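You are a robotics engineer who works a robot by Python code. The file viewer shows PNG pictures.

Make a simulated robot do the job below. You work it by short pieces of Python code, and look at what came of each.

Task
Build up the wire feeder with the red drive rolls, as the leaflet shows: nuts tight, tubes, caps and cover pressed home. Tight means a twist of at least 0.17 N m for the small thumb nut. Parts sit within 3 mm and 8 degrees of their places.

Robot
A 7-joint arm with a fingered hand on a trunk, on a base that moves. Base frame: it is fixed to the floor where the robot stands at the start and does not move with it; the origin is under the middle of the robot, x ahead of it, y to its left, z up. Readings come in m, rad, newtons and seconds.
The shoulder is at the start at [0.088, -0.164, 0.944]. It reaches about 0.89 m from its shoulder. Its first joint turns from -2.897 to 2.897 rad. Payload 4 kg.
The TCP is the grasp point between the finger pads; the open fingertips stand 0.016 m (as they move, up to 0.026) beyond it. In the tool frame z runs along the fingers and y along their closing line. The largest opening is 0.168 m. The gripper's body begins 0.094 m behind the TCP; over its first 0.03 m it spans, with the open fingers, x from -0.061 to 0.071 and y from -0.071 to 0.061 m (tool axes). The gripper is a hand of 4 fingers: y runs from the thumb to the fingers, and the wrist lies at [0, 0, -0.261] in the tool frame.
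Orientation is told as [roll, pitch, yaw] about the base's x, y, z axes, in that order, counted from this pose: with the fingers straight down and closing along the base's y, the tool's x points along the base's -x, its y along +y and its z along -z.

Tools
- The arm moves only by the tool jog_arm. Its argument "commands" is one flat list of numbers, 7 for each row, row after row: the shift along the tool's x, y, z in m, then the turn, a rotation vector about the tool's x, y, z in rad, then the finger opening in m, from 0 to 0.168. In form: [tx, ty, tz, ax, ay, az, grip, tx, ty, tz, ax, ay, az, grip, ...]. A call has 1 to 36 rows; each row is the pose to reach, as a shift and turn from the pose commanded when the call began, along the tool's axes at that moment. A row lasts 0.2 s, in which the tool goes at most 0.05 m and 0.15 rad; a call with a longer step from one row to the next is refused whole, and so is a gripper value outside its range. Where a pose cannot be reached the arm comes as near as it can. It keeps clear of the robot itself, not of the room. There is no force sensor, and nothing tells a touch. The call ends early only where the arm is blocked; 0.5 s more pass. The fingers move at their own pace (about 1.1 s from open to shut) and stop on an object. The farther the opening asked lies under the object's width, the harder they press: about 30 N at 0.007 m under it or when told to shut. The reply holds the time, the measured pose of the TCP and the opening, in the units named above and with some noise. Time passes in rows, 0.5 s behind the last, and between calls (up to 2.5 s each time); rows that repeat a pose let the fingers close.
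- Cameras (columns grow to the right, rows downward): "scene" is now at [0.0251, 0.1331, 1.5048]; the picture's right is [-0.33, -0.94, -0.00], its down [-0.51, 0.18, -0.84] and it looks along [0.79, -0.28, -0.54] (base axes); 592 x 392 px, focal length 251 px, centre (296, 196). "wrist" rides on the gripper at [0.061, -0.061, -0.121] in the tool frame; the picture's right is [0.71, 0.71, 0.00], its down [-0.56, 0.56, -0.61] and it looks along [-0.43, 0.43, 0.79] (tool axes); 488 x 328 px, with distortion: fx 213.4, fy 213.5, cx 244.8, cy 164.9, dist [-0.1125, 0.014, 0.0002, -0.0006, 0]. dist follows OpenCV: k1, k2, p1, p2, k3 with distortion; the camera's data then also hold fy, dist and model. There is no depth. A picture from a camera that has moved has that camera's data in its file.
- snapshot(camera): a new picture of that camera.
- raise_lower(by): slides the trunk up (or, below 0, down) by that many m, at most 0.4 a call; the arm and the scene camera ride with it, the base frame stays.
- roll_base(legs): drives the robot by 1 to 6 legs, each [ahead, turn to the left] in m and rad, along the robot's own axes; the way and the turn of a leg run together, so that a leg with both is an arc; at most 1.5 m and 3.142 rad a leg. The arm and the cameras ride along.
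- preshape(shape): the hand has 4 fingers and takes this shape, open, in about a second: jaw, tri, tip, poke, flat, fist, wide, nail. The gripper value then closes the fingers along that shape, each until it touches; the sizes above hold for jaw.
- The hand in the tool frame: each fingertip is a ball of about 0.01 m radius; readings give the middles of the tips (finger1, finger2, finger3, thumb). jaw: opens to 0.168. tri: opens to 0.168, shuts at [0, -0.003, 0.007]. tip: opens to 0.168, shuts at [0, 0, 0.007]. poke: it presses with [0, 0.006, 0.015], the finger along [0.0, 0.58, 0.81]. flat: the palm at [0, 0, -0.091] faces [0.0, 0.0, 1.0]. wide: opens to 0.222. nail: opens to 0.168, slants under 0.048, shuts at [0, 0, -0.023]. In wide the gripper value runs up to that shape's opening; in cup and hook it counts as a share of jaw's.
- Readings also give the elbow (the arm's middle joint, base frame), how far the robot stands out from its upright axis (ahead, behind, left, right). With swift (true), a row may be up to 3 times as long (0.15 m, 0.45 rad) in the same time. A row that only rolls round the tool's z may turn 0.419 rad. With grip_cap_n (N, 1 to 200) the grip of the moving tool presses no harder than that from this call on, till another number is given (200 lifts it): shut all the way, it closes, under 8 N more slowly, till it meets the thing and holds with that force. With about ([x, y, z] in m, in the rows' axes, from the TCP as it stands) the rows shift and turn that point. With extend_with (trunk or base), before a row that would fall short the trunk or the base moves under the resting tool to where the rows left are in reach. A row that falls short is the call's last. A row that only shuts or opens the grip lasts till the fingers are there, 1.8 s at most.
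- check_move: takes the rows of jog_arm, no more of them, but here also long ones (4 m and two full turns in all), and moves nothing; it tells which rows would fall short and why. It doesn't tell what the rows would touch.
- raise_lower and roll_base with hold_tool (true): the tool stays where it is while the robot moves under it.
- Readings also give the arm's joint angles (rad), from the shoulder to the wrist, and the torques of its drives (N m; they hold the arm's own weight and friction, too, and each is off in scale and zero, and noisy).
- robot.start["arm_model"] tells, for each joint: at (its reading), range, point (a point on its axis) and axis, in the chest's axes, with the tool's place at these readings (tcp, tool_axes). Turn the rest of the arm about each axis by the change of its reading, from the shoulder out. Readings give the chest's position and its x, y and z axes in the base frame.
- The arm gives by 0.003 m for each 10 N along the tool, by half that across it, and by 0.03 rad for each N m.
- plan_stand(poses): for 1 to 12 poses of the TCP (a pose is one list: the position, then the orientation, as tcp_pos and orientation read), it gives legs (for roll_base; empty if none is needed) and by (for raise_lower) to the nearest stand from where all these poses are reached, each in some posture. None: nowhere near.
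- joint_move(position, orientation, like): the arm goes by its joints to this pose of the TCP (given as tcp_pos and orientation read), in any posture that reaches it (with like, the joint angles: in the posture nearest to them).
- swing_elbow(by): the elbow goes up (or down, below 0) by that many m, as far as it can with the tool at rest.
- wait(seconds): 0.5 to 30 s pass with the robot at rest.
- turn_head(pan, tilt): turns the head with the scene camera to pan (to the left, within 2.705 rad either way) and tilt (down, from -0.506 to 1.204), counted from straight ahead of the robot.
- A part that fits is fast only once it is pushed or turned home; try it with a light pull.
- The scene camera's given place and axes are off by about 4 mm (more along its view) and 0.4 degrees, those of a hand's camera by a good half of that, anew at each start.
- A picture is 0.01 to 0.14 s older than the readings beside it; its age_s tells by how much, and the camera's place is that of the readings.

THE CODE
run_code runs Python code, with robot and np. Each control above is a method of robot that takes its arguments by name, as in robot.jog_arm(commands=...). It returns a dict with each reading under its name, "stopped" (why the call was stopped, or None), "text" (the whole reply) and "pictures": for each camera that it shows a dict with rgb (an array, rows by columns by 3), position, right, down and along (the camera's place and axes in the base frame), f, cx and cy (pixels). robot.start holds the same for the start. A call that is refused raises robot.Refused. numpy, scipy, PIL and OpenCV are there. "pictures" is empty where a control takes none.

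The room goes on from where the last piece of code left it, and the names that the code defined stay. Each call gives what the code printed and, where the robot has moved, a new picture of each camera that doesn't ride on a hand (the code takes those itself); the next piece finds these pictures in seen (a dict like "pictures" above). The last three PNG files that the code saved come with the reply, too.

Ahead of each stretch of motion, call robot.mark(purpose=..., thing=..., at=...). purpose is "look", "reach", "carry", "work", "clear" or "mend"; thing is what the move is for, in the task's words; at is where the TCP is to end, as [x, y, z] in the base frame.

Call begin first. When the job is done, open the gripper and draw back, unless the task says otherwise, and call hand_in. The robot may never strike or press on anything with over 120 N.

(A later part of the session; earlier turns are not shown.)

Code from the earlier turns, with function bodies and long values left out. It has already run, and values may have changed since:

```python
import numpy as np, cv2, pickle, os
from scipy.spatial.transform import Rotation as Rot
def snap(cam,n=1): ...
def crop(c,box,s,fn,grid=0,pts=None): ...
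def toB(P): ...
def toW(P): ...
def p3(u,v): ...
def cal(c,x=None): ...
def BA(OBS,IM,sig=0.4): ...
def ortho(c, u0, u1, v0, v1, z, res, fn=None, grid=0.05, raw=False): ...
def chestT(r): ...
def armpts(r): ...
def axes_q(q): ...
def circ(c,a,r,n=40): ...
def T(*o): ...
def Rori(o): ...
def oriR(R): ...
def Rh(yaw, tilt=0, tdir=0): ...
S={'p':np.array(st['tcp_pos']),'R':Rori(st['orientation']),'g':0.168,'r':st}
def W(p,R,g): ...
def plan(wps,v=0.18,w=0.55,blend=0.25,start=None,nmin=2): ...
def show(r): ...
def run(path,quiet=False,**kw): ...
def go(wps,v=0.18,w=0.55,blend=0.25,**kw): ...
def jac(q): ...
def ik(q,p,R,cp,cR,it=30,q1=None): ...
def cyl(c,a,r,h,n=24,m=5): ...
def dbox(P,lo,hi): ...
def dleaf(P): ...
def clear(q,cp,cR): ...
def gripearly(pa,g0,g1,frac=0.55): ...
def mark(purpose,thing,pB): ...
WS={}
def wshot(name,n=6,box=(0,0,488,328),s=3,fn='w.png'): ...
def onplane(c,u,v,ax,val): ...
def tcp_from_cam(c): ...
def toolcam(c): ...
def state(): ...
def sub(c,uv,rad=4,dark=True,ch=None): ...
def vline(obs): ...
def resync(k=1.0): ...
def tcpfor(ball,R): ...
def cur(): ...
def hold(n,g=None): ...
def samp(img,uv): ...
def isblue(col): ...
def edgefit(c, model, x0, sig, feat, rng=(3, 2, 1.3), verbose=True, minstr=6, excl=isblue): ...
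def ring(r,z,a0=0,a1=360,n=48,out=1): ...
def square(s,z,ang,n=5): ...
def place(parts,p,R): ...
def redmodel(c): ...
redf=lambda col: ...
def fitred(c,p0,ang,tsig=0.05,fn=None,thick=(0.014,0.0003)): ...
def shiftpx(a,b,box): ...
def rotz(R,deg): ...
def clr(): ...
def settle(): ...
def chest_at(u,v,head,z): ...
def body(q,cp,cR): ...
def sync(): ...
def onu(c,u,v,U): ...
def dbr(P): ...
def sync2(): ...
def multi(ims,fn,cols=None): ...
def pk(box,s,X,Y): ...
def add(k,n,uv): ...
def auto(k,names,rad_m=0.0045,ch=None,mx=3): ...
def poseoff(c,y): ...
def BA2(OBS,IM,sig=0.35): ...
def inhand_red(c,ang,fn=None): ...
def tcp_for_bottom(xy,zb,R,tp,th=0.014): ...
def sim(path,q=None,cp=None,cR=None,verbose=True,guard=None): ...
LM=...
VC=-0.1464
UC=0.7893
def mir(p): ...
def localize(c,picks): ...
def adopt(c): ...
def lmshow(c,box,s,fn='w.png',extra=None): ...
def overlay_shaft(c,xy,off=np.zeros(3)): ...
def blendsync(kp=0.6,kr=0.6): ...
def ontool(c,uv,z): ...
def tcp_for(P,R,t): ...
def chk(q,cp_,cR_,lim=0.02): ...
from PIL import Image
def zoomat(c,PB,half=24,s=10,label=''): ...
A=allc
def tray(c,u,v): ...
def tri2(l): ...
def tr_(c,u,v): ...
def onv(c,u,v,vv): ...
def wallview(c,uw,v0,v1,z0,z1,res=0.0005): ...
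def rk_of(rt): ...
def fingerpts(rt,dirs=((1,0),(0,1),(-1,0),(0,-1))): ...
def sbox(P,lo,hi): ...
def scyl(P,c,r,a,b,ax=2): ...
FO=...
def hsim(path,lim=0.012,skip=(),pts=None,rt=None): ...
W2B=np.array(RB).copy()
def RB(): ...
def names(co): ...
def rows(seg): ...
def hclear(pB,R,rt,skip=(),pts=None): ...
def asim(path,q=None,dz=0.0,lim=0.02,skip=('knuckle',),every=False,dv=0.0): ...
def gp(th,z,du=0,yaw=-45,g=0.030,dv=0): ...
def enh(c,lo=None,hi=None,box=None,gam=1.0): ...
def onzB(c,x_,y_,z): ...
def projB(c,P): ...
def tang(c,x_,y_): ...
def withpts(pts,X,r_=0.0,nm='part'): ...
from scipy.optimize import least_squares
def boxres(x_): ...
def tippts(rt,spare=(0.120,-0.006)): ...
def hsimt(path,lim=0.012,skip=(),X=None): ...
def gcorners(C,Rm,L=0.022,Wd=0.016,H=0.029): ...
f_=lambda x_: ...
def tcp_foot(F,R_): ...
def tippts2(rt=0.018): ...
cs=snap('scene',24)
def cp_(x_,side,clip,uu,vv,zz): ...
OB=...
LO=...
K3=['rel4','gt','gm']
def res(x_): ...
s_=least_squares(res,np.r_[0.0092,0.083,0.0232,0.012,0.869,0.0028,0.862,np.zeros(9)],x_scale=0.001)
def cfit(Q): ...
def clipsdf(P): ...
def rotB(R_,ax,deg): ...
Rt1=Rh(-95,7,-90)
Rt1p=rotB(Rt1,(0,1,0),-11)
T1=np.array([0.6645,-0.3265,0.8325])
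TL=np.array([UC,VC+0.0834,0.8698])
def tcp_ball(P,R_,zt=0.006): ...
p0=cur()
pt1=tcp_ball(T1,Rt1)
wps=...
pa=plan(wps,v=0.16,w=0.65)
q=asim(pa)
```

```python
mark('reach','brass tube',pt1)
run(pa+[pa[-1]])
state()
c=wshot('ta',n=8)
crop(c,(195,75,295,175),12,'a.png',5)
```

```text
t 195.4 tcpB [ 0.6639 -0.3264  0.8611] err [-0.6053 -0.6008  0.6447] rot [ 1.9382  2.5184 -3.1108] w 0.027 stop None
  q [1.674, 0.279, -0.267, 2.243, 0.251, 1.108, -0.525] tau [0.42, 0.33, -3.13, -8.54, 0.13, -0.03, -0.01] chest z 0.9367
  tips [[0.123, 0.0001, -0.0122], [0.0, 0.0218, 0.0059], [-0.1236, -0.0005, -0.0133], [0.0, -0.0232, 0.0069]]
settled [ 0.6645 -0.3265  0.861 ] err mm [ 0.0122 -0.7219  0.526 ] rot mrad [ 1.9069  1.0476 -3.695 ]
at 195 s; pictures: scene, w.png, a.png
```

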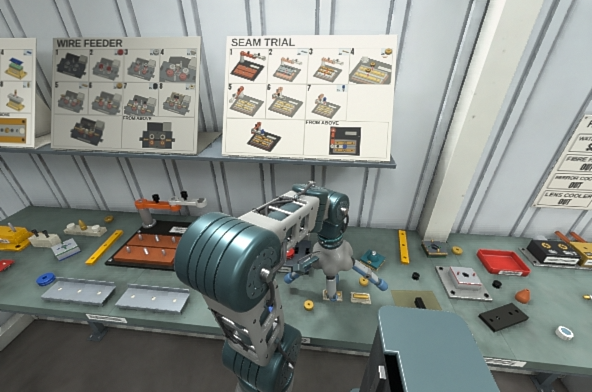

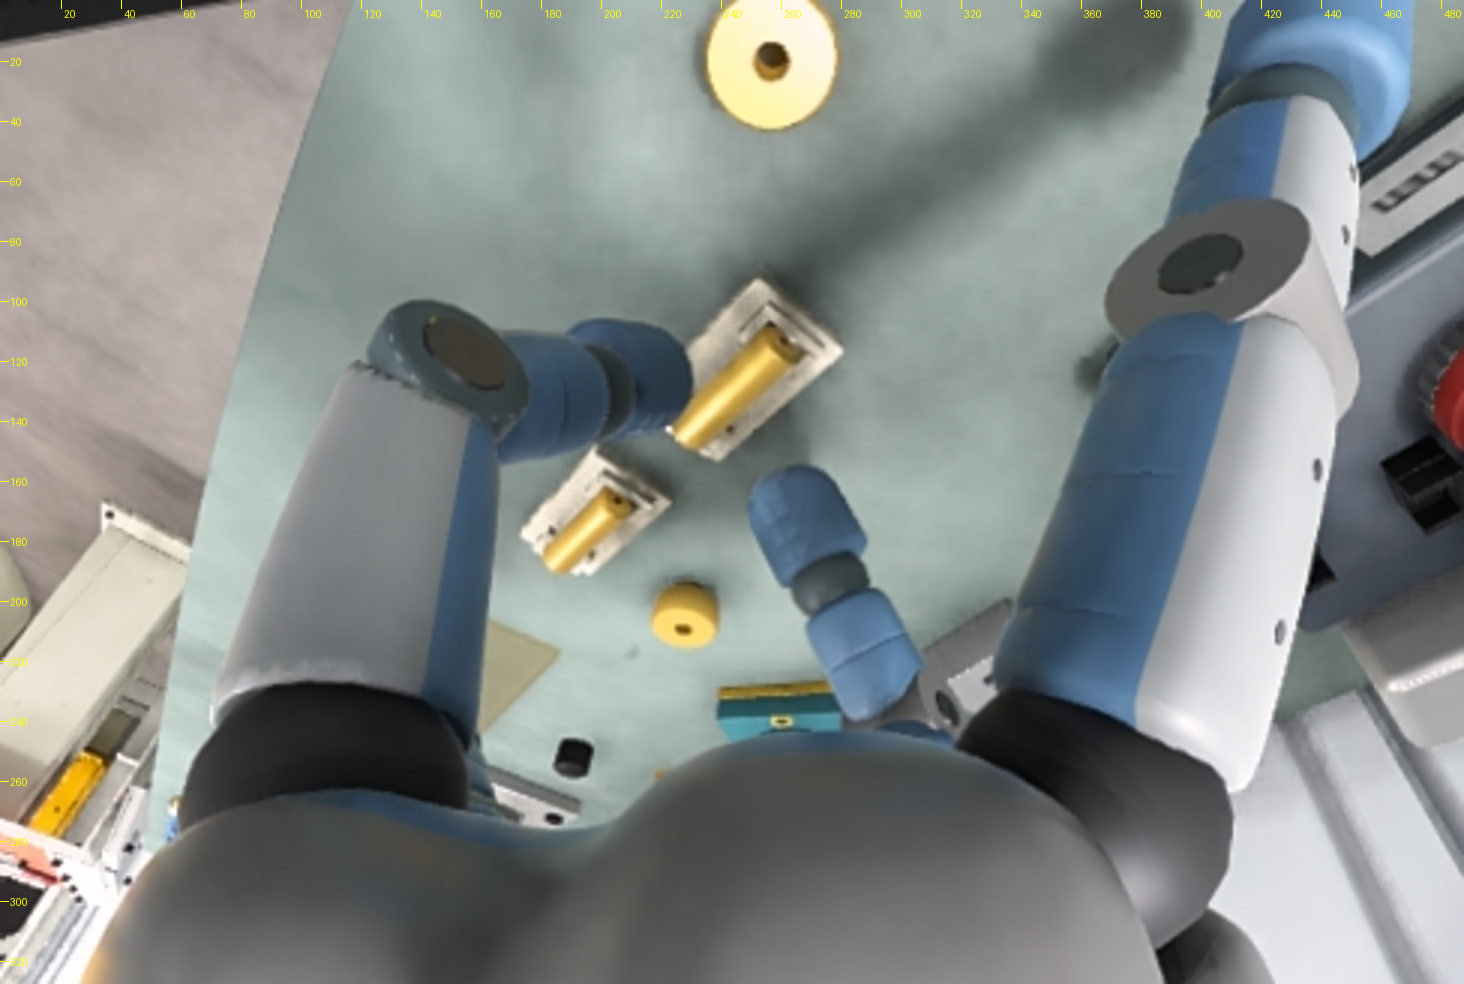

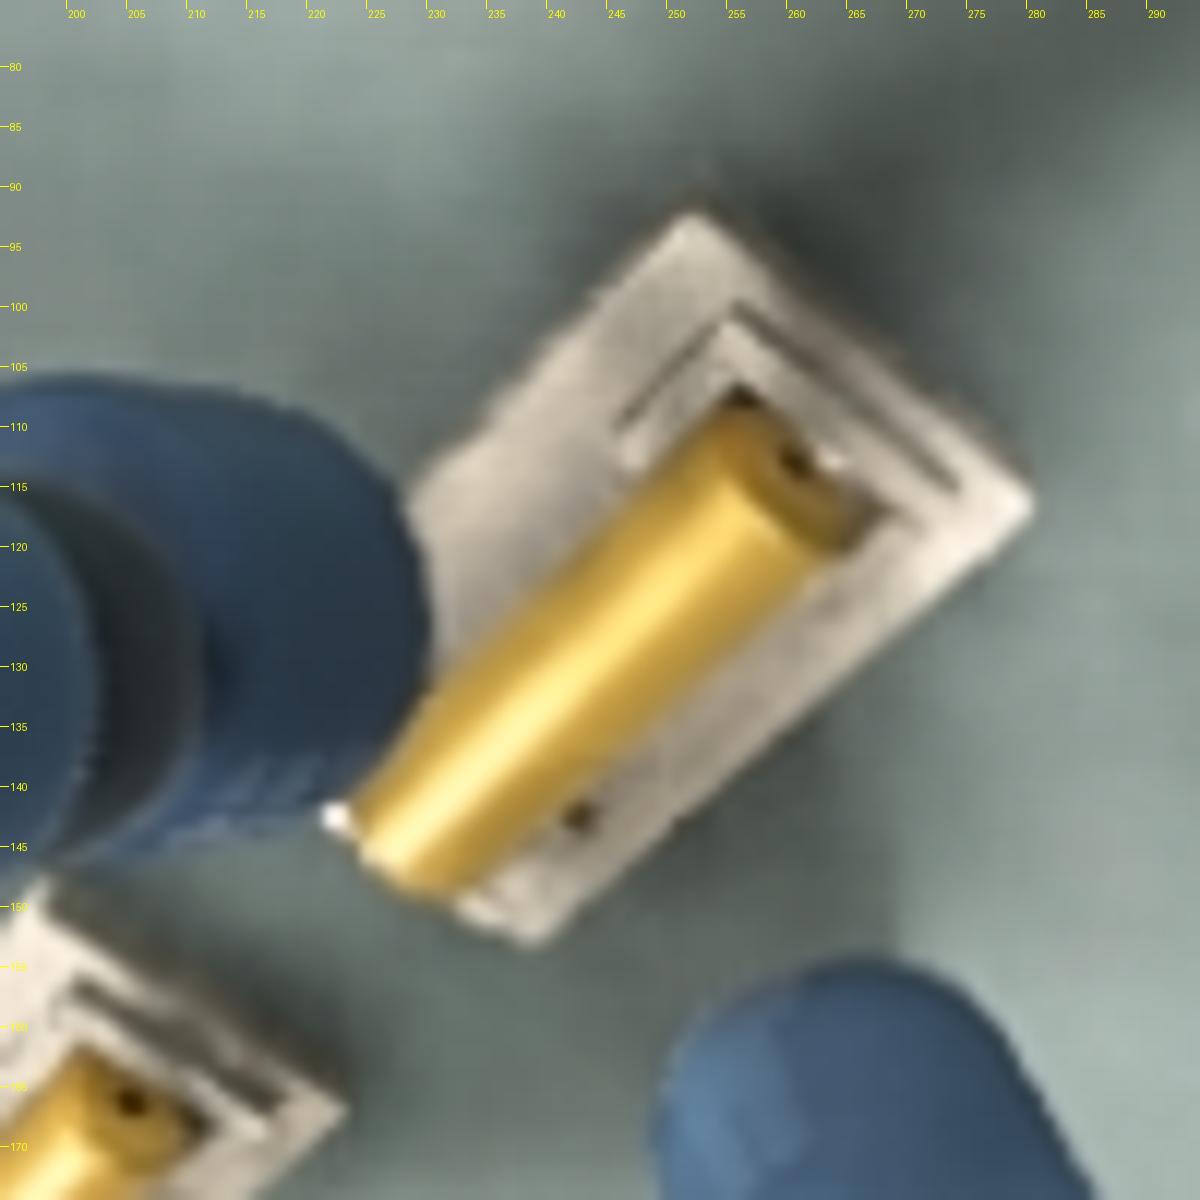

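```python
def rayB(c,x_,y_):
    o=toB(np.array(cal(c)['position'])); d=onzB(c,x_,y_,o[2]-0.1)-o; return o,d/np.linalg.norm(d)
def tube_res(c,C,ax,r_,L,bore,sil,far):
    R_=[]
    if bore is not None: R_+=list(np.ravel(projB(c,C+ax*L/2))-bore)
    for p_ in sil:
        o,d=rayB(c,*p_); n_=np.cross(d,ax); n_/=np.linalg.norm(n_); R_.append((abs((o-C)@n_)-r_)*214/np.linalg.norm(o-C))
    e1=np.cross(ax,[0,0,1.]);e1/=np.linalg.norm(e1);e2=np.cross(e1,ax)
    th=np.linspace(0,2*np.pi,240); ringp=projB(c,C-ax*L/2+r_*(np.outer(np.cos(th),e1)+np.outer(np.sin(th),e2)))
    for p_ in far:
        dd=np.linalg.norm(ringp-p_,axis=1); R_.append(dd.min())
    return R_
def axf(ya,pi_=0): return np.array([-np.sin(ya)*np.cos(pi_),np.cos(ya)*np.cos(pi_),np.sin(pi_)])
c=WS['ta']
def f_(x_):
    return np.r_[tube_res(c,x_[:3],axf(x_[3]),x_[4],x_[5],(260.8,113.2),[(252,111),(240,123.3),(231,132.5),(262,123),(248,135.3),(235,147)],[(226,147.3),(229,149.5),(224,144.5)]),
      0.5*np.array(tube_res(A['fb'],x_[:3],axf(x_[3]),x_[4],x_[5],(111.5,47),[(105,42.7),(82,56),(108,55.3),(88,66)],[(80.5,63.5)]))]
s_=least_squares(f_,[0.6645,-0.3265,0.8325,0,0.006,0.04],x_scale=[.001,.001,.001,.02,.001,.001]); print(s_.x,s_.fun.round(1))
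print('cradle',[onzB(c,*p_,0.823)[:2] for p_ in [(252.3,92),(281,116.5),(239,153.5)]],onzB(c,252.5,89,0.82))
print('tube2 bore',onzB(c,205.5,166.3,s_.x[2]))
pt,Rt=tcp_from_cam(c); pt=toB(pt); print(pt,cur())
for tp in c['r']['fingertips']: print(pt+W2B@Rt@np.array(tp))
TF=s_.x
```

```text
[ 0.664  -0.3265  0.8319 -0.0065  0.0056  0.04  ] [ 0.1  0.   0.2 -0.1 -0.2  0.3 -0.  -0.2  0.1  0.2  0.1 -0.2 -0.   0.1  0.  -0.1 -0.1  0.4]
cradle [array([ 0.6507, -0.3015]), array([ 0.681 , -0.3017]), array([ 0.6808, -0.3547])] [ 0.65   -0.3007  0.82  ]
tube2 bore [ 0.6636 -0.3824  0.8319]
[ 0.6645 -0.3265  0.861 ] [ 0.6645 -0.3258  0.8605]
[ 0.6758 -0.2034  0.8584]
[ 0.6862 -0.3292  0.8553]
[ 0.6528 -0.447   0.889 ]
[ 0.6414 -0.3252  0.8539]
at 195 s; pictures: none, as the robot has not moved
```

```python
p1=cur()+[0.0002,0.0007,-0.022]
pb=plan([W(p1,Rt1,0.022)],v=0.06)
run(pb+[W(p1,Rt1,0.009),W(p1,Rt1,0.009)],grip_cap_n=10)
c=wshot('tb',n=4,box=(180,75,310,185),s=10)
```

```text
t 197.3 tcpB [ 0.6651 -0.3257  0.8407] err [ 0.3842 -0.6412  2.2447] rot [ 7.7372  0.006  -2.8676] w 0.0221 stop None
  q [1.696, 0.251, -0.248, 2.3, 0.213, 1.037, -0.482] tau [0.53, 0.24, -2.92, -7.11, 0.23, -0.05, 0.02] chest z 0.9366
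  tips [[0.1077, -0.0002, -0.0001], [0.0005, 0.0108, 0.0024], [-0.1063, -0.0006, 0.0018], [0.0, -0.0161, 0.0037]]
at 197 s; pictures: scene, w.png
```

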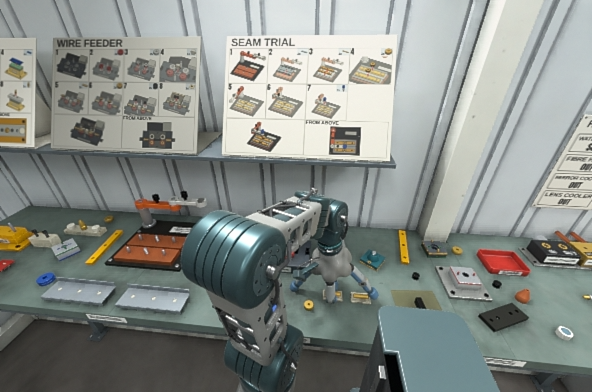

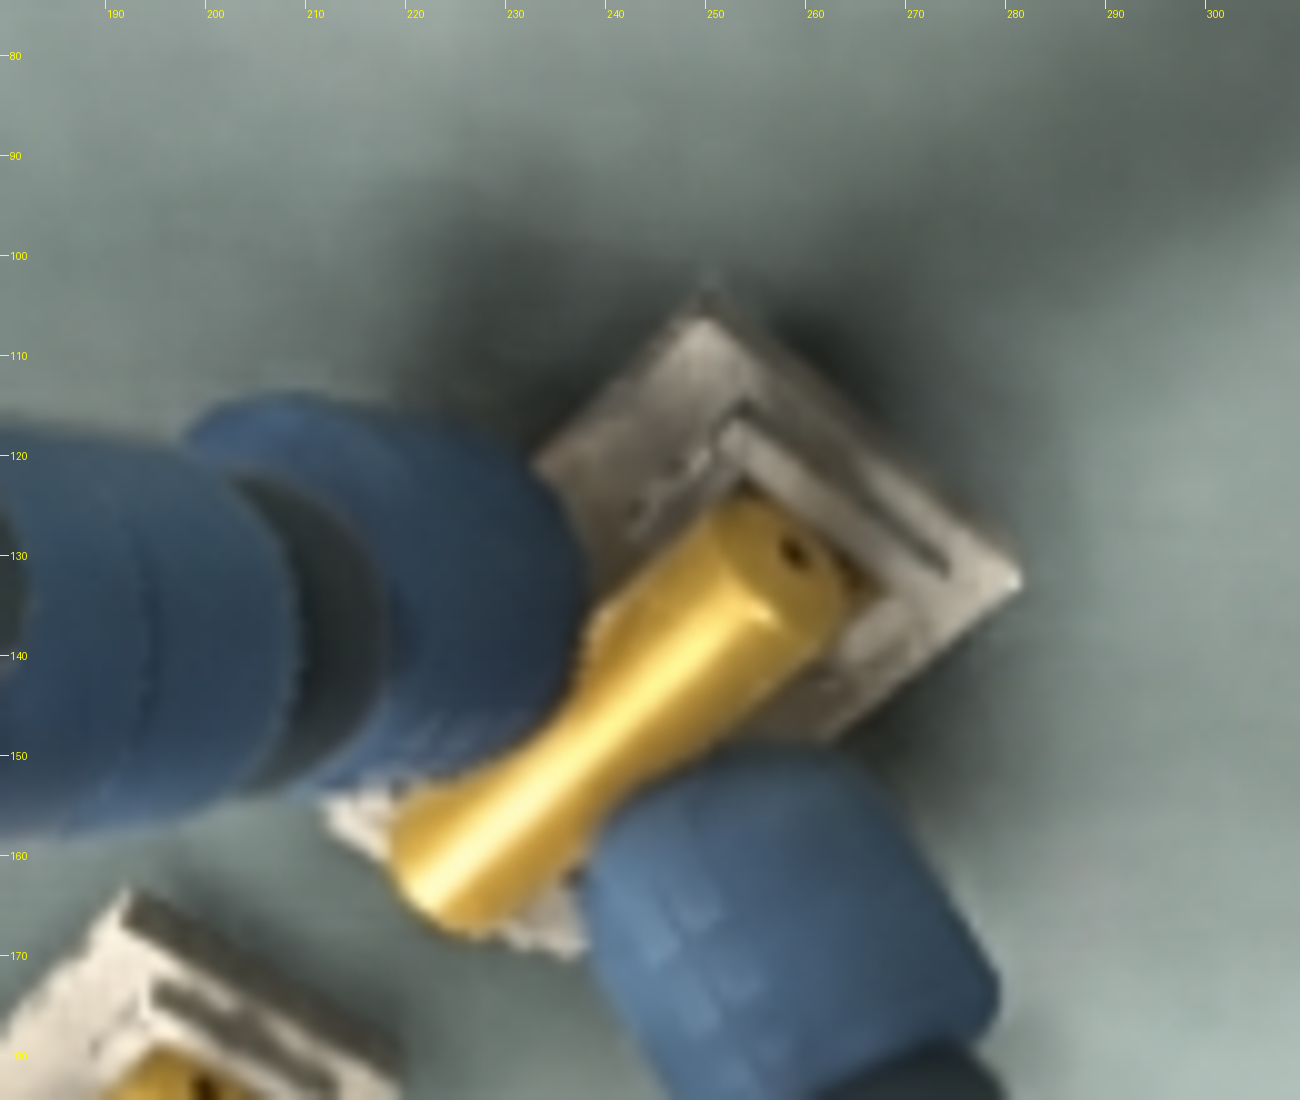

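```python
c=wshot('tc',n=6)
pt,Rt=tcp_from_cam(c); pt=toB(pt); print(pt,cur())
for tp in c['r']['fingertips']: print(pt+W2B@Rt@np.array(tp))
print('bore',onzB(c,259,129.6,0.832),'cradle',[onzB(c,*p_,0.823)[:2] for p_ in [(250,106),(282,132.5)]])
cs=snap('scene',8); crop(cs,(280,230,400,320),10,'a.png',10)
print(S['r']['text'])
```

```text
[ 0.6637 -0.3258  0.8395] [ 0.6647 -0.3251  0.8385]
[ 0.6729 -0.2193  0.8271]
[ 0.6745 -0.3266  0.8371]
[ 0.6537 -0.4312  0.85  ]
[ 0.6476 -0.3249  0.8356]
bore [ 0.6627 -0.3064  0.832 ] cradle [array([ 0.6496, -0.3013]), array([ 0.6803, -0.3015])]
clock: 197.3
tcp_pos: [0.6999, -0.242, 0.8407]
orientation: [0.01, -0.114, -1.539]
width: 0.0221
shape: tip
fingertips: [[0.1077, -0.0002, -0.0001], [0.0005, 0.0108, 0.0024], [-0.1063, -0.0006, 0.0018], [0.0, -0.0161, 0.0037]]
joint angles: [1.696, 0.251, -0.248, 2.3, 0.213, 1.037, -0.482]
joint torques: [0.53, 0.24, -2.92, -7.11, 0.23, -0.05, 0.02]
elbow: [0.4427, -0.1272, 1.1988]
joints allow a turn about the tool's z of: [3.665, -2.793]
trunk travel left (down, up): [-0.42, 0.17]
robot x, y, heading: [0.3095, -0.1919, 1.692]
stands out: [0.257, 0.263, 0.267, 0.449]
chest position: [0.3098, -0.1919, 0.9366]
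chest axes: [[-0.1162, 0.9932, 0.0], [-0.9932, -0.1162, 0.0], [0.0, -0.0001, 1.0]]
head pan, tilt: [-1.449, 0.548]
at 197 s; pictures: w.png, a.png
```

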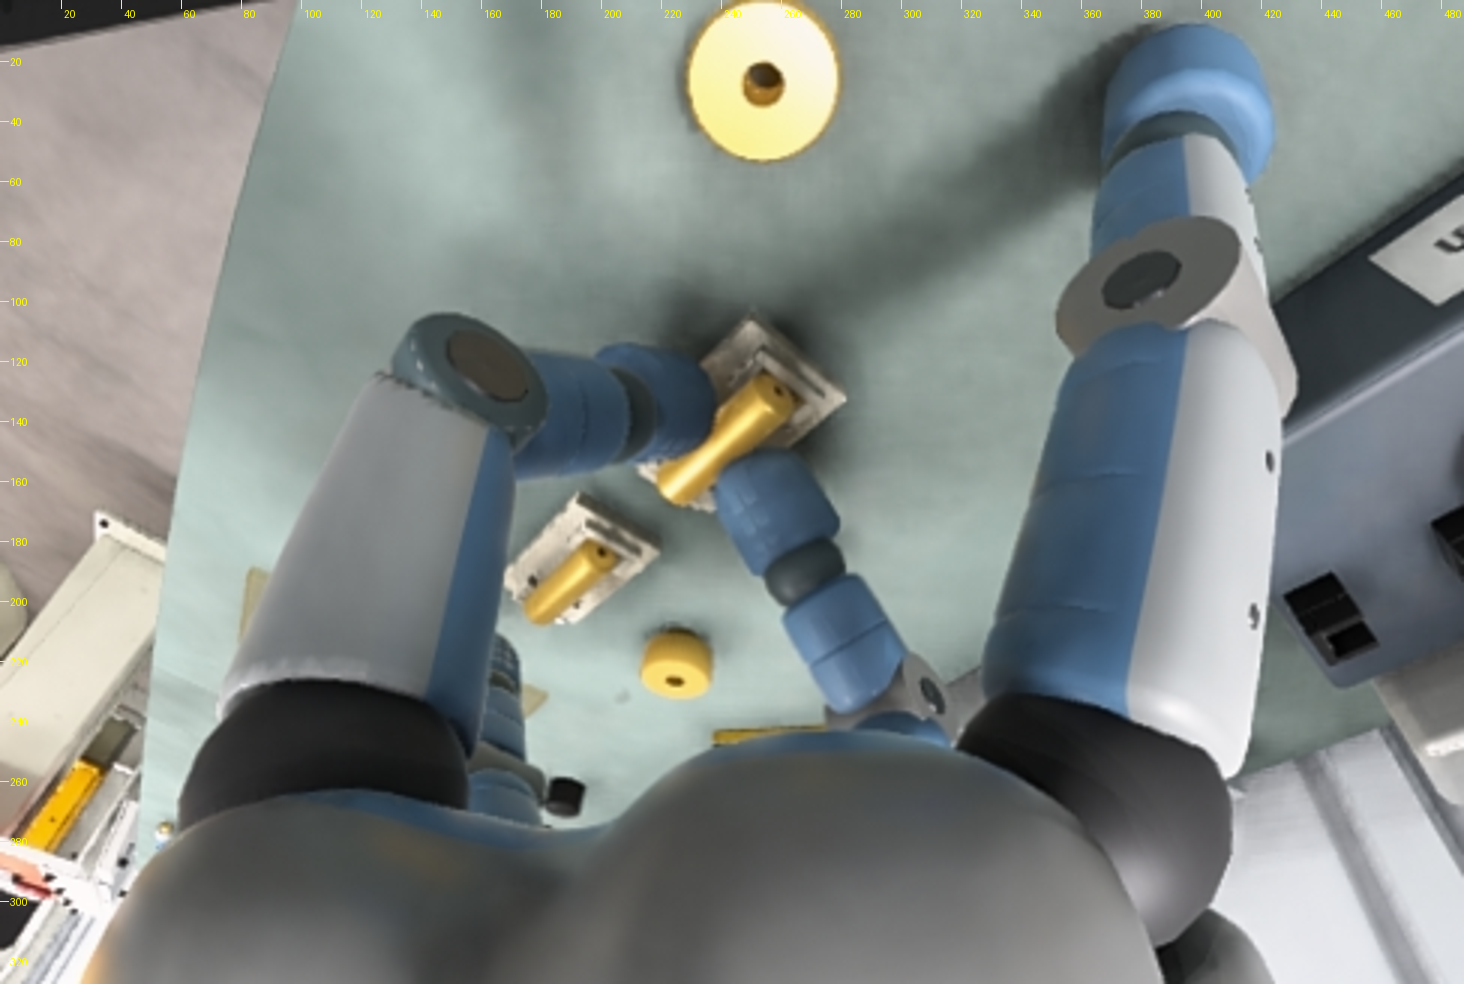

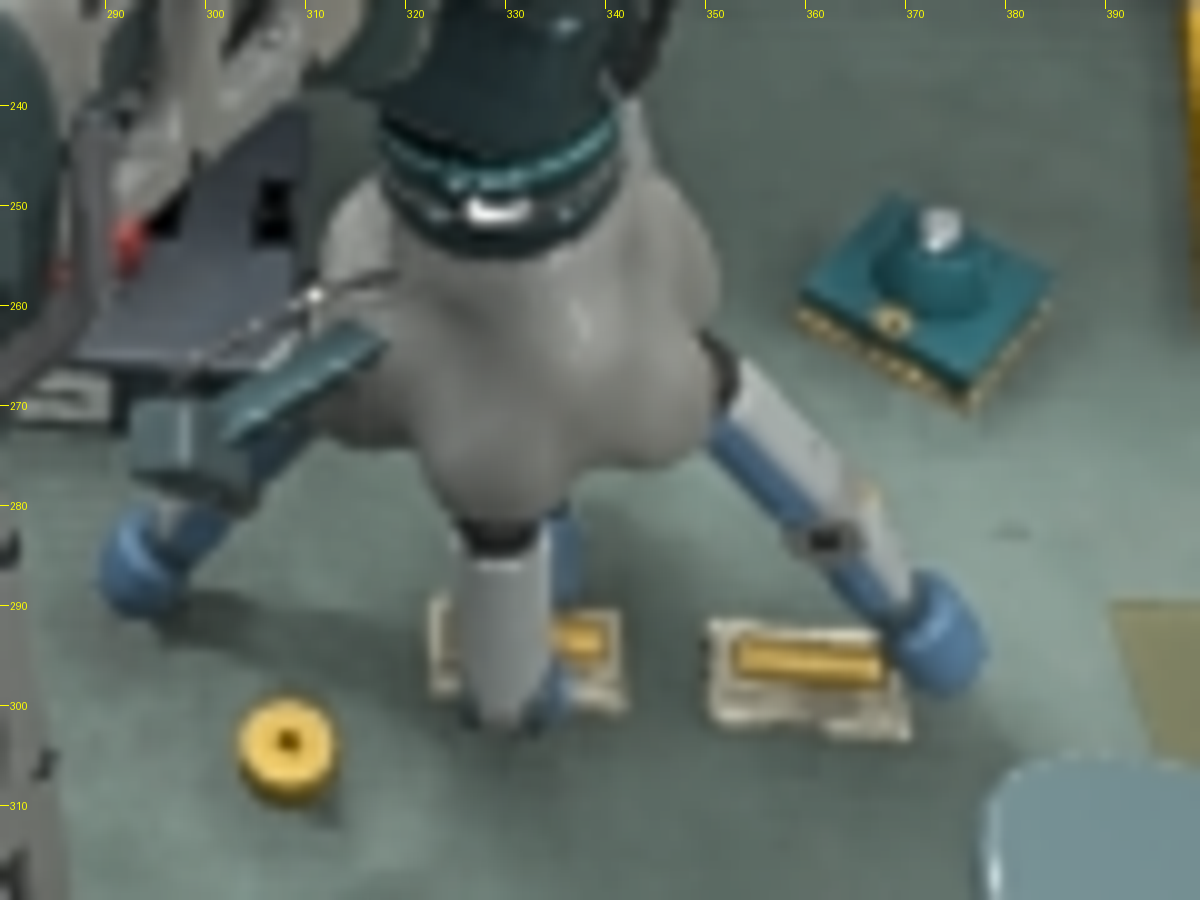

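```python
mark('mend','brass tube',cur())
p1=cur()+[-0.0003,-0.0003,0]
up=p1+[0,0,0.0045]
run([W(up,Rt1,0.024),W(up,Rt1,0.024),W(up,Rt1,0.014),W(up,Rt1,0.014),W(p1+[0,0,0.0005],Rt1,0.014)])
run([W(p1+[0,0,0.0005],Rt1,0.0),W(p1+[0,0,0.0005],Rt1,0.0)],grip_cap_n=3.5)
c=wshot('td',n=4,box=(180,75,310,185),s=10)
pt,Rt=tcp_from_cam(c); pt=toB(pt); print(pt,cur())
for tp in c['r']['fingertips']: print(pt+W2B@Rt@np.array(tp))
```

```text
t 199.6 tcpB [ 0.6645 -0.3247  0.8426] err [0.0994 0.6376 3.6447] rot [ 1.5854 -1.435  -0.6286] w 0.0163 stop None
  q [1.695, 0.251, -0.253, 2.299, 0.222, 1.038, -0.485] tau [-0.19, 0.05, -2.29, -5.62, 0.19, 0.16, -0.04] chest z 0.9367
  tips [[0.1116, -0.0006, -0.0021], [0.0001, 0.0103, 0.0038], [-0.1114, -0.0003, -0.0034], [0.0003, -0.0126, 0.0046]]
t 200.5 tcpB [ 0.6645 -0.3247  0.8428] err [0.0994 0.6376 3.8447] rot [ 1.5854 -1.435  -0.6286] w 0.0159 stop None
  q [1.695, 0.251, -0.253, 2.299, 0.222, 1.038, -0.485] tau [0.0, 0.06, -2.06, -5.28, 0.09, 0.04, -0.03] chest z 0.9366
  tips [[0.107, -0.0006, -0.0004], [-0.0002, 0.0111, 0.003], [-0.1057, 0.0, 0.001], [0.0003, -0.0126, 0.0046]]
[ 0.6648 -0.3263  0.8424] [ 0.6644 -0.3254  0.839 ]
[ 0.6738 -0.2204  0.8298]
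[ 0.6759 -0.3279  0.8396]
[ 0.6554 -0.431   0.8542]
[ 0.6523 -0.3255  0.8376]
at 201 s; pictures: scene, w.png
```

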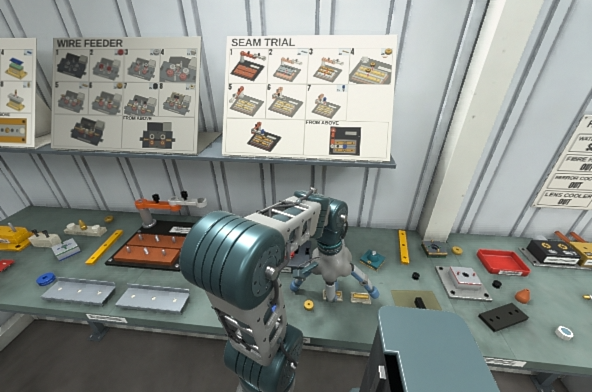

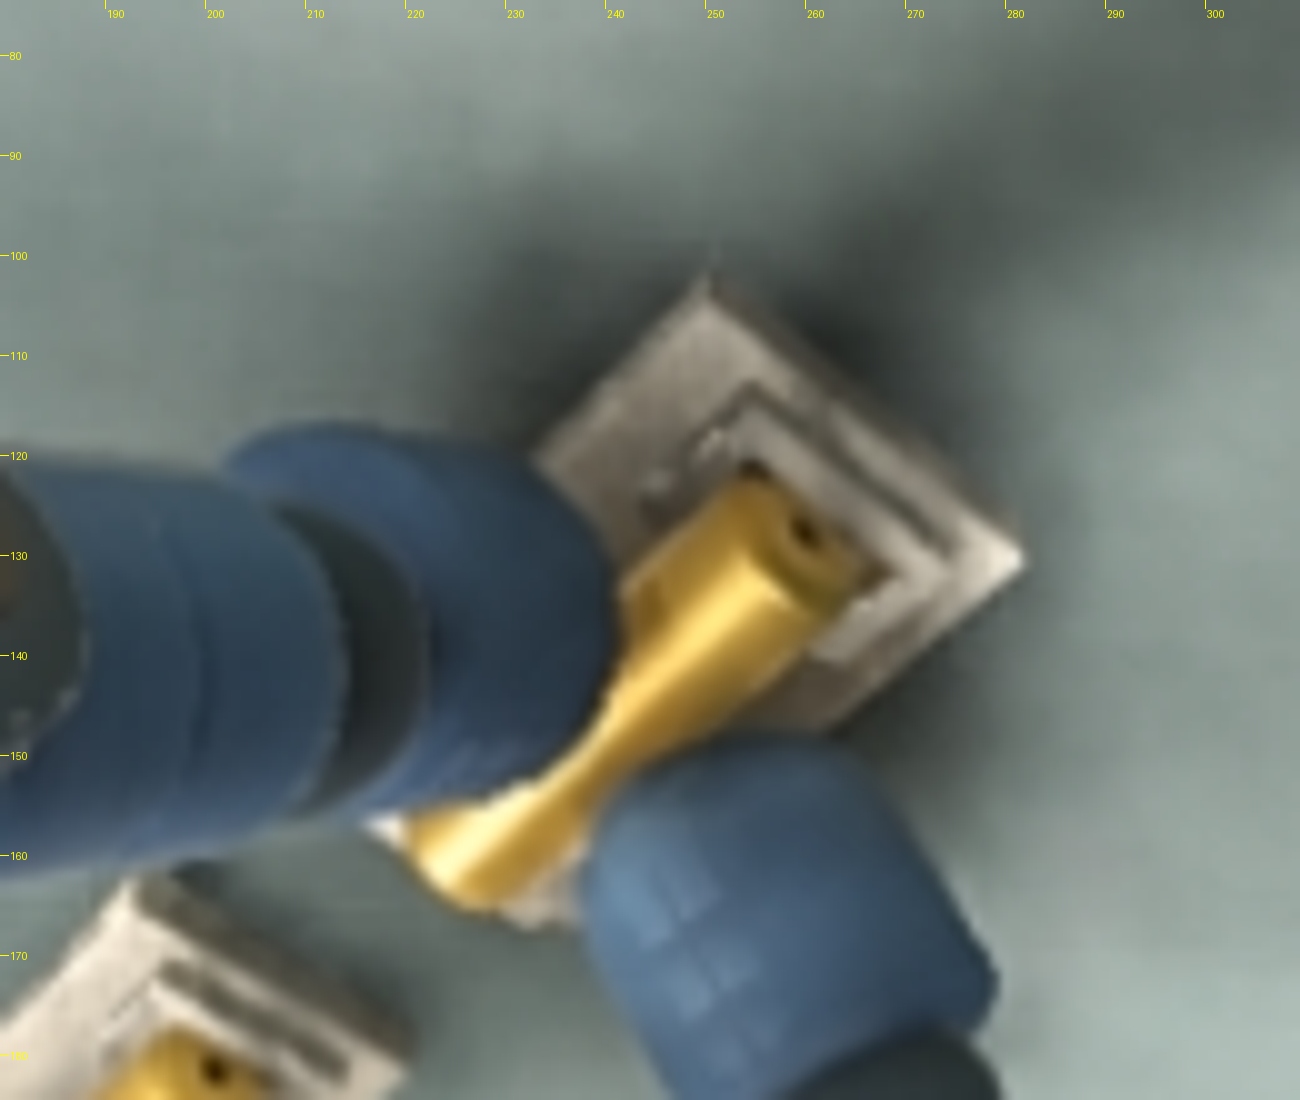

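```python
for lean in (4,5.5,7):
  for py in (5,7,9):
    R_=Rh(-90-py,lean,-90); Rp_=rotB(R_,(0,1,0),-11)
    o=hclear(tcp_ball(TL+[0,0,0.002],Rp_,0.005),Rp_,0,pts=tippts(0.0125,(0.099,0.005))); o2=hclear(tcp_ball(TL+[0,0,0.002],Rp_,0.005),Rp_,0,pts=tippts(0.0125))
    o3=hclear(tcp_ball(T1+[0,0,0.0015],R_,0.005),R_,0,pts=tippts(0.0125,(0.112,-0.003)))
    print(lean,py,'sag',{k:v[0] for k,v in o.items() if v[0]<0.004 and v[1]=='spare'},'open',{k:v[0] for k,v in o2.items() if v[0]<0.006 and v[1]=='spare'},'pick',{k:v[0] for k,v in o3.items() if v[0]<0.006 and v[1]=='spare'})
Rt1=Rh(-97,5.5,-90)
pk_=tcp_ball([0.6638,-0.3262,0.8322],Rt1,0.0068)
run([W(cur()+[0,0,0.003],S['R'],0.021),W(pk_+[0,0,0.009],Rt1,0.021),W(pk_+[0,0,0.013],Rt1,0.021),W(pk_+[0,0,0.012],Rt1,0.015),W(pk_+[0,0,0.011],Rt1,0.015)],grip_cap_n=12)
c=wshot('te',n=6,box=(180,75,310,185),s=10)
pt,Rt=tcp_from_cam(c); pt=toB(pt); print(pt,cur())
for tp in c['r']['fingertips']: print(pt+W2B@Rt@np.array(tp))
```

```text
4 5 sag {'rFR': -0.0032, 'guide': -0.0078} open {'rFR': 0.0009, 'torch': 0.0038} pick {'tube2': 0.0025}
4 7 sag {'rFR': -0.0041, 'guide': -0.0046} open {'rFR': -0.0} pick {'tube2': 0.0022}
4 9 sag {'rFR': -0.0043, 'guide': -0.0014} open {'rFR': -0.0009} pick {'tube2': 0.0023}
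5.5 5 sag {'rFR': -0.0025, 'guide': -0.0074} open {'rFR': 0.004, 'torch': 0.0042} pick {'bench': 0.0008, 'tube2': 0.0048}
5.5 7 sag {'rFR': -0.0035, 'guide': -0.0042} open {'rFR': 0.0031} pick {'bench': 0.0008, 'tube2': 0.0045}
5.5 9 sag {'rFR': -0.0039, 'guide': -0.001} open {'rFR': 0.0023} pick {'bench': 0.0009, 'tube2': 0.0046}
7 5 sag {'rFR': -0.0011, 'guide': -0.0063} open {'torch': 0.0046} pick {'bench': -0.0022}
7 7 sag {'rFR': -0.002, 'guide': -0.0036} open {} pick {'bench': -0.0021}
7 9 sag {'rFR': -0.0026, 'guide': -0.0007} open {'rFR': 0.0054} pick {'bench': -0.002}
t 202.0 tcpB [ 0.665  -0.3269  0.851 ] err [ 1.2368 -1.365   1.0313] rot [ 0.9945 -2.3929  4.2429] w 0.0159 stop None
  q [1.707, 0.269, -0.262, 2.272, 0.187, 1.082, -0.459] tau [-0.16, -0.05, -3.41, -8.29, 0.18, -0.04, -0.04] chest z 0.9365
  tips [[0.1192, 0.0001, -0.0095], [0.0008, 0.0079, 0.0022], [-0.1208, 0.0, -0.0099], [-0.0001, -0.0123, 0.0037]]
[ 0.663  -0.326   0.8503] [ 0.6638 -0.3255  0.85  ]
[ 0.6775 -0.2073  0.8484]
[ 0.671  -0.3264  0.8481]
[ 0.6484 -0.4444  0.8715]
[ 0.6508 -0.325   0.8464]
at 202 s; pictures: scene, w.png
```

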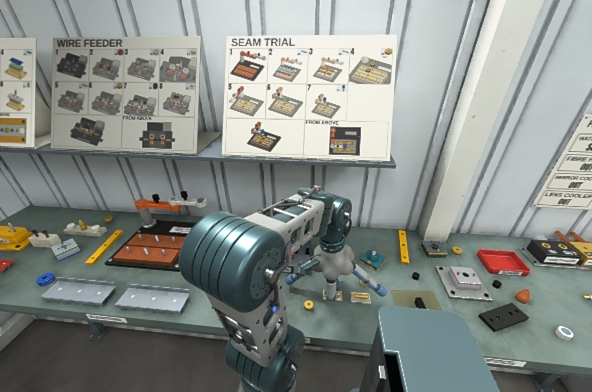

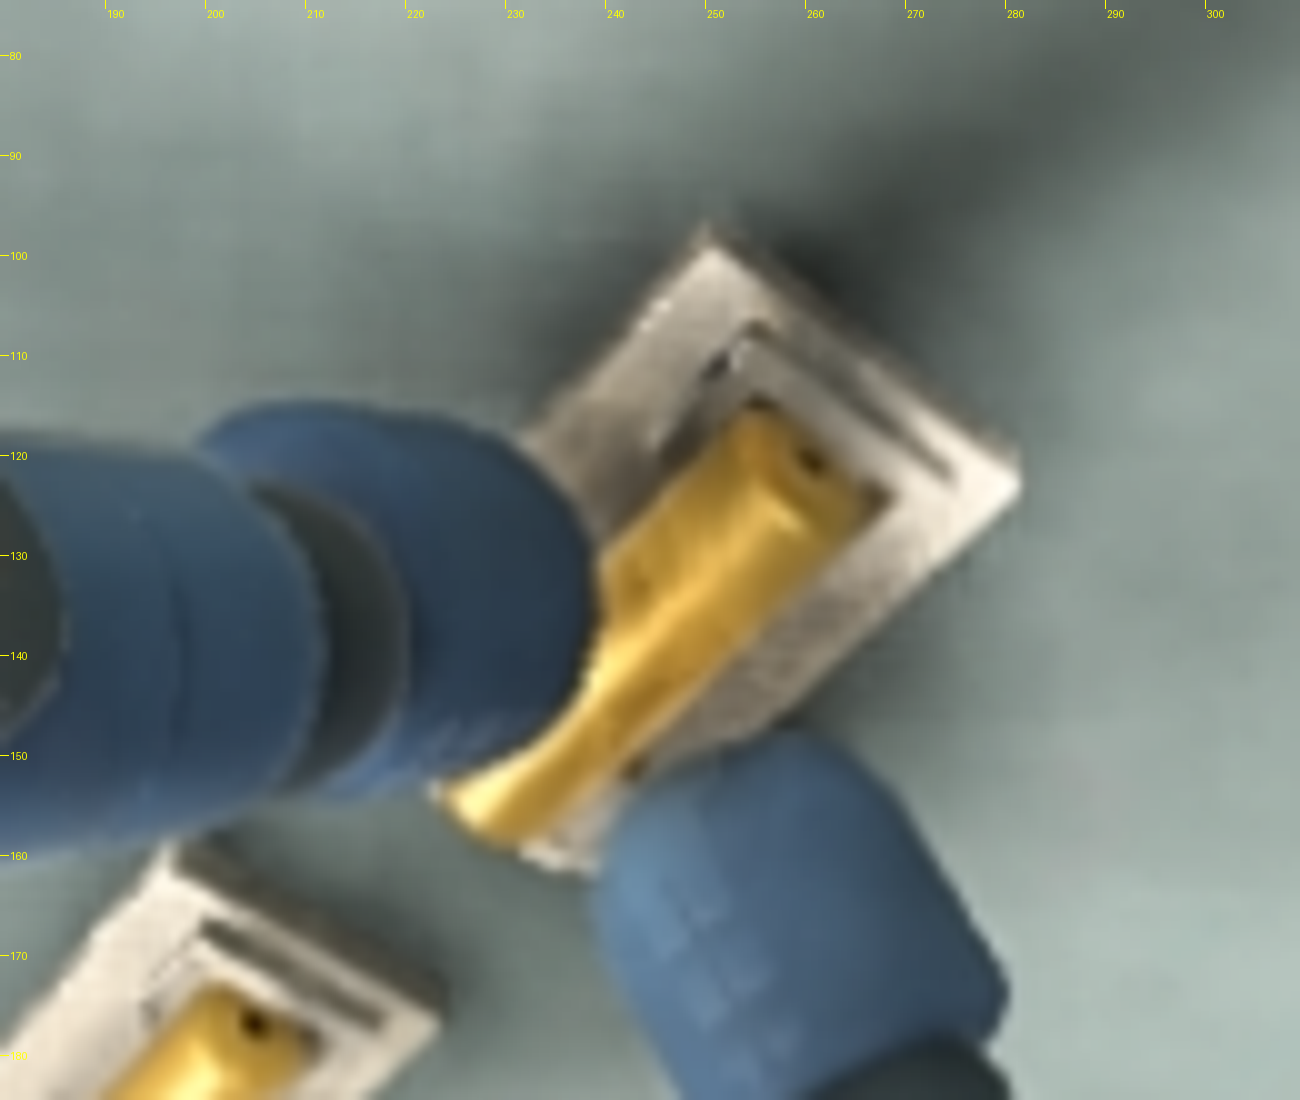

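```python
p1=cur()
run([W(p1,Rt1,0.022)])
run([W(p1,Rt1,0.016)])
c=wshot('tf',n=6,box=(180,75,310,185),s=10)
pt,Rt=tcp_from_cam(c); pt=toB(pt); print(pt,cur())
for tp in c['r']['fingertips']: print(pt+W2B@Rt@np.array(tp))
```

```text
t 202.6 tcpB [ 0.6651 -0.3269  0.8511] err [ 1.3361 -1.3772  1.1313] rot [ 0.8746 -3.3812  4.3374] w 0.0218 stop None
  q [1.707, 0.269, -0.262, 2.272, 0.187, 1.082, -0.459] tau [-0.17, -0.03, -3.3, -8.3, 0.2, -0.03, -0.02] chest z 0.9365
  tips [[0.1246, 0.0007, -0.0135], [-0.0006, 0.0202, 0.0063], [-0.1236, 0.0005, -0.0129], [-0.0002, -0.0204, 0.0075]]
t 203.9 tcpB [ 0.665 -0.327  0.851] err [ 1.2246 -1.4642  1.0313] rot [ 0.8746 -3.3812  4.3374] w 0.0166 stop None
  q [1.707, 0.269, -0.262, 2.272, 0.187, 1.082, -0.459] tau [-0.12, 0.0, -3.33, -8.33, 0.18, -0.01, -0.02] chest z 0.9365
  tips [[0.1235, 0.0002, -0.0123], [0.0005, 0.0151, 0.0053], [-0.123, -0.0007, -0.0119], [-0.0002, -0.0154, 0.0056]]
[ 0.6632 -0.326   0.8502] [ 0.6638 -0.3255  0.85  ]
[ 0.6783 -0.2029  0.8507]
[ 0.6783 -0.3279  0.8451]
[ 0.6475 -0.4464  0.8737]
[ 0.6479 -0.3249  0.8444]
at 204 s; pictures: scene, w.png
```

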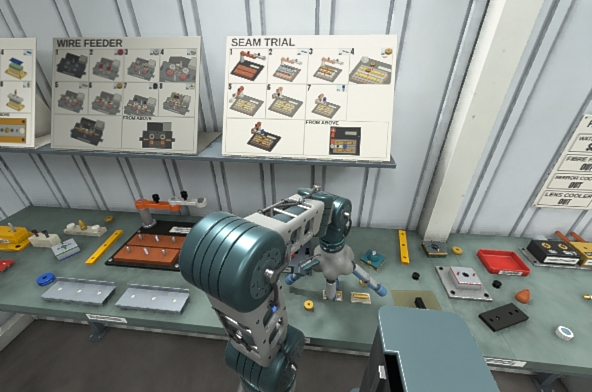

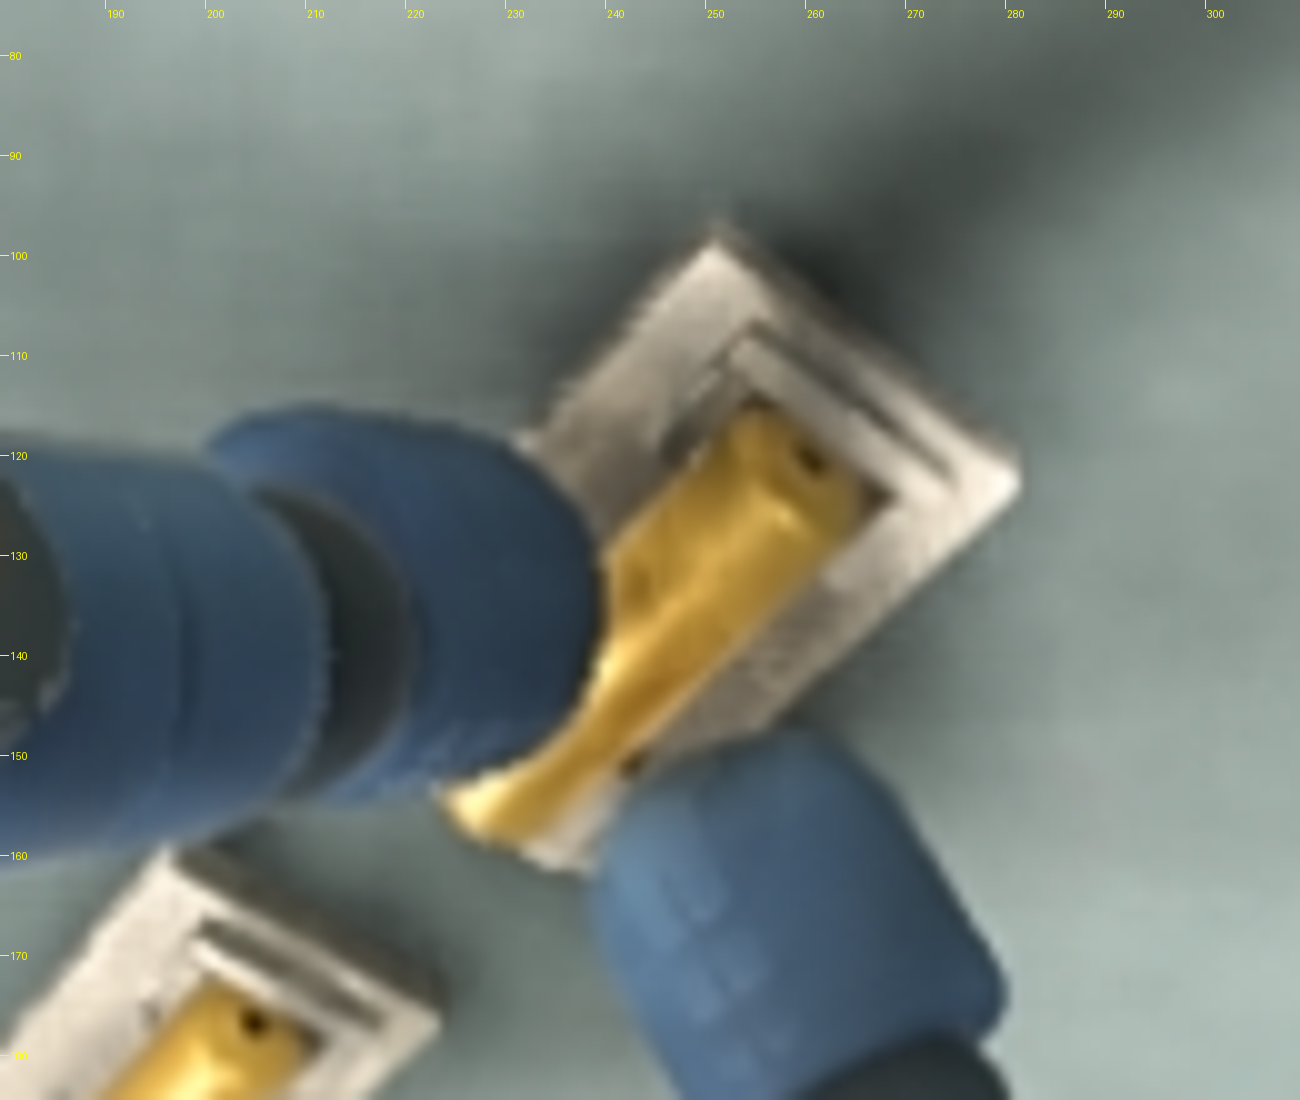

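```python
r_=robot.wait(seconds=0.5); S['r']=r_; show(r_)
c=wshot('tg',n=6,box=(180,75,310,185),s=10)
for k in ['ta','tb','td','te','tf','tg','go','gn','gt']:
    print(k,WS[k]['r']['width'],WS[k]['r']['fingertips'][1],WS[k]['r']['fingertips'][3])
multi([(crop(WS[k],(190,95,300,205),5,'a.png',10),Image.open('a.png').copy())[1] for k in ['ta','go','tb','td','te','tg']],'m.png',3)
```

```text
t 204.4 tcpB [ 0.6651 -0.3269  0.851 ] err [ 1.3361 -1.3772  1.0313] rot [ 0.8746 -3.3812  4.3374] w 0.0153 stop None
  q [1.707, 0.269, -0.262, 2.272, 0.187, 1.082, -0.459] tau [-0.01, -0.06, -3.28, -8.21, 0.21, -0.02, 0.0] chest z 0.9365
  tips [[0.1239, -0.0005, -0.0126], [-0.0002, 0.017, 0.0063], [-0.124, 0.0, -0.0124], [-0.0002, -0.0165, 0.0067]]
ta 0.027 [0.0, 0.0218, 0.0059] [0.0, -0.0232, 0.0069]
tb 0.0221 [0.0005, 0.0108, 0.0024] [0.0, -0.0161, 0.0037]
td 0.0159 [-0.0002, 0.0111, 0.003] [0.0003, -0.0126, 0.0046]
te 0.0159 [0.0008, 0.0079, 0.0022] [-0.0001, -0.0123, 0.0037]
tf 0.0166 [0.0005, 0.0151, 0.0053] [-0.0002, -0.0154, 0.0056]
tg 0.0153 [-0.0002, 0.017, 0.0063] [-0.0002, -0.0165, 0.0067]
go 0.0182 [-0.0001, 0.0183, 0.0061] [-0.0005, -0.0175, 0.0055]
gn 0.035 [-0.0007, 0.0267, 0.0067] [-0.0002, -0.0277, 0.0069]
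gt 0.0335 [0.0006, 0.0263, 0.007] [0.0005, -0.0253, 0.0064]
at 204 s; pictures: scene, w.png, a.png, m.png
```

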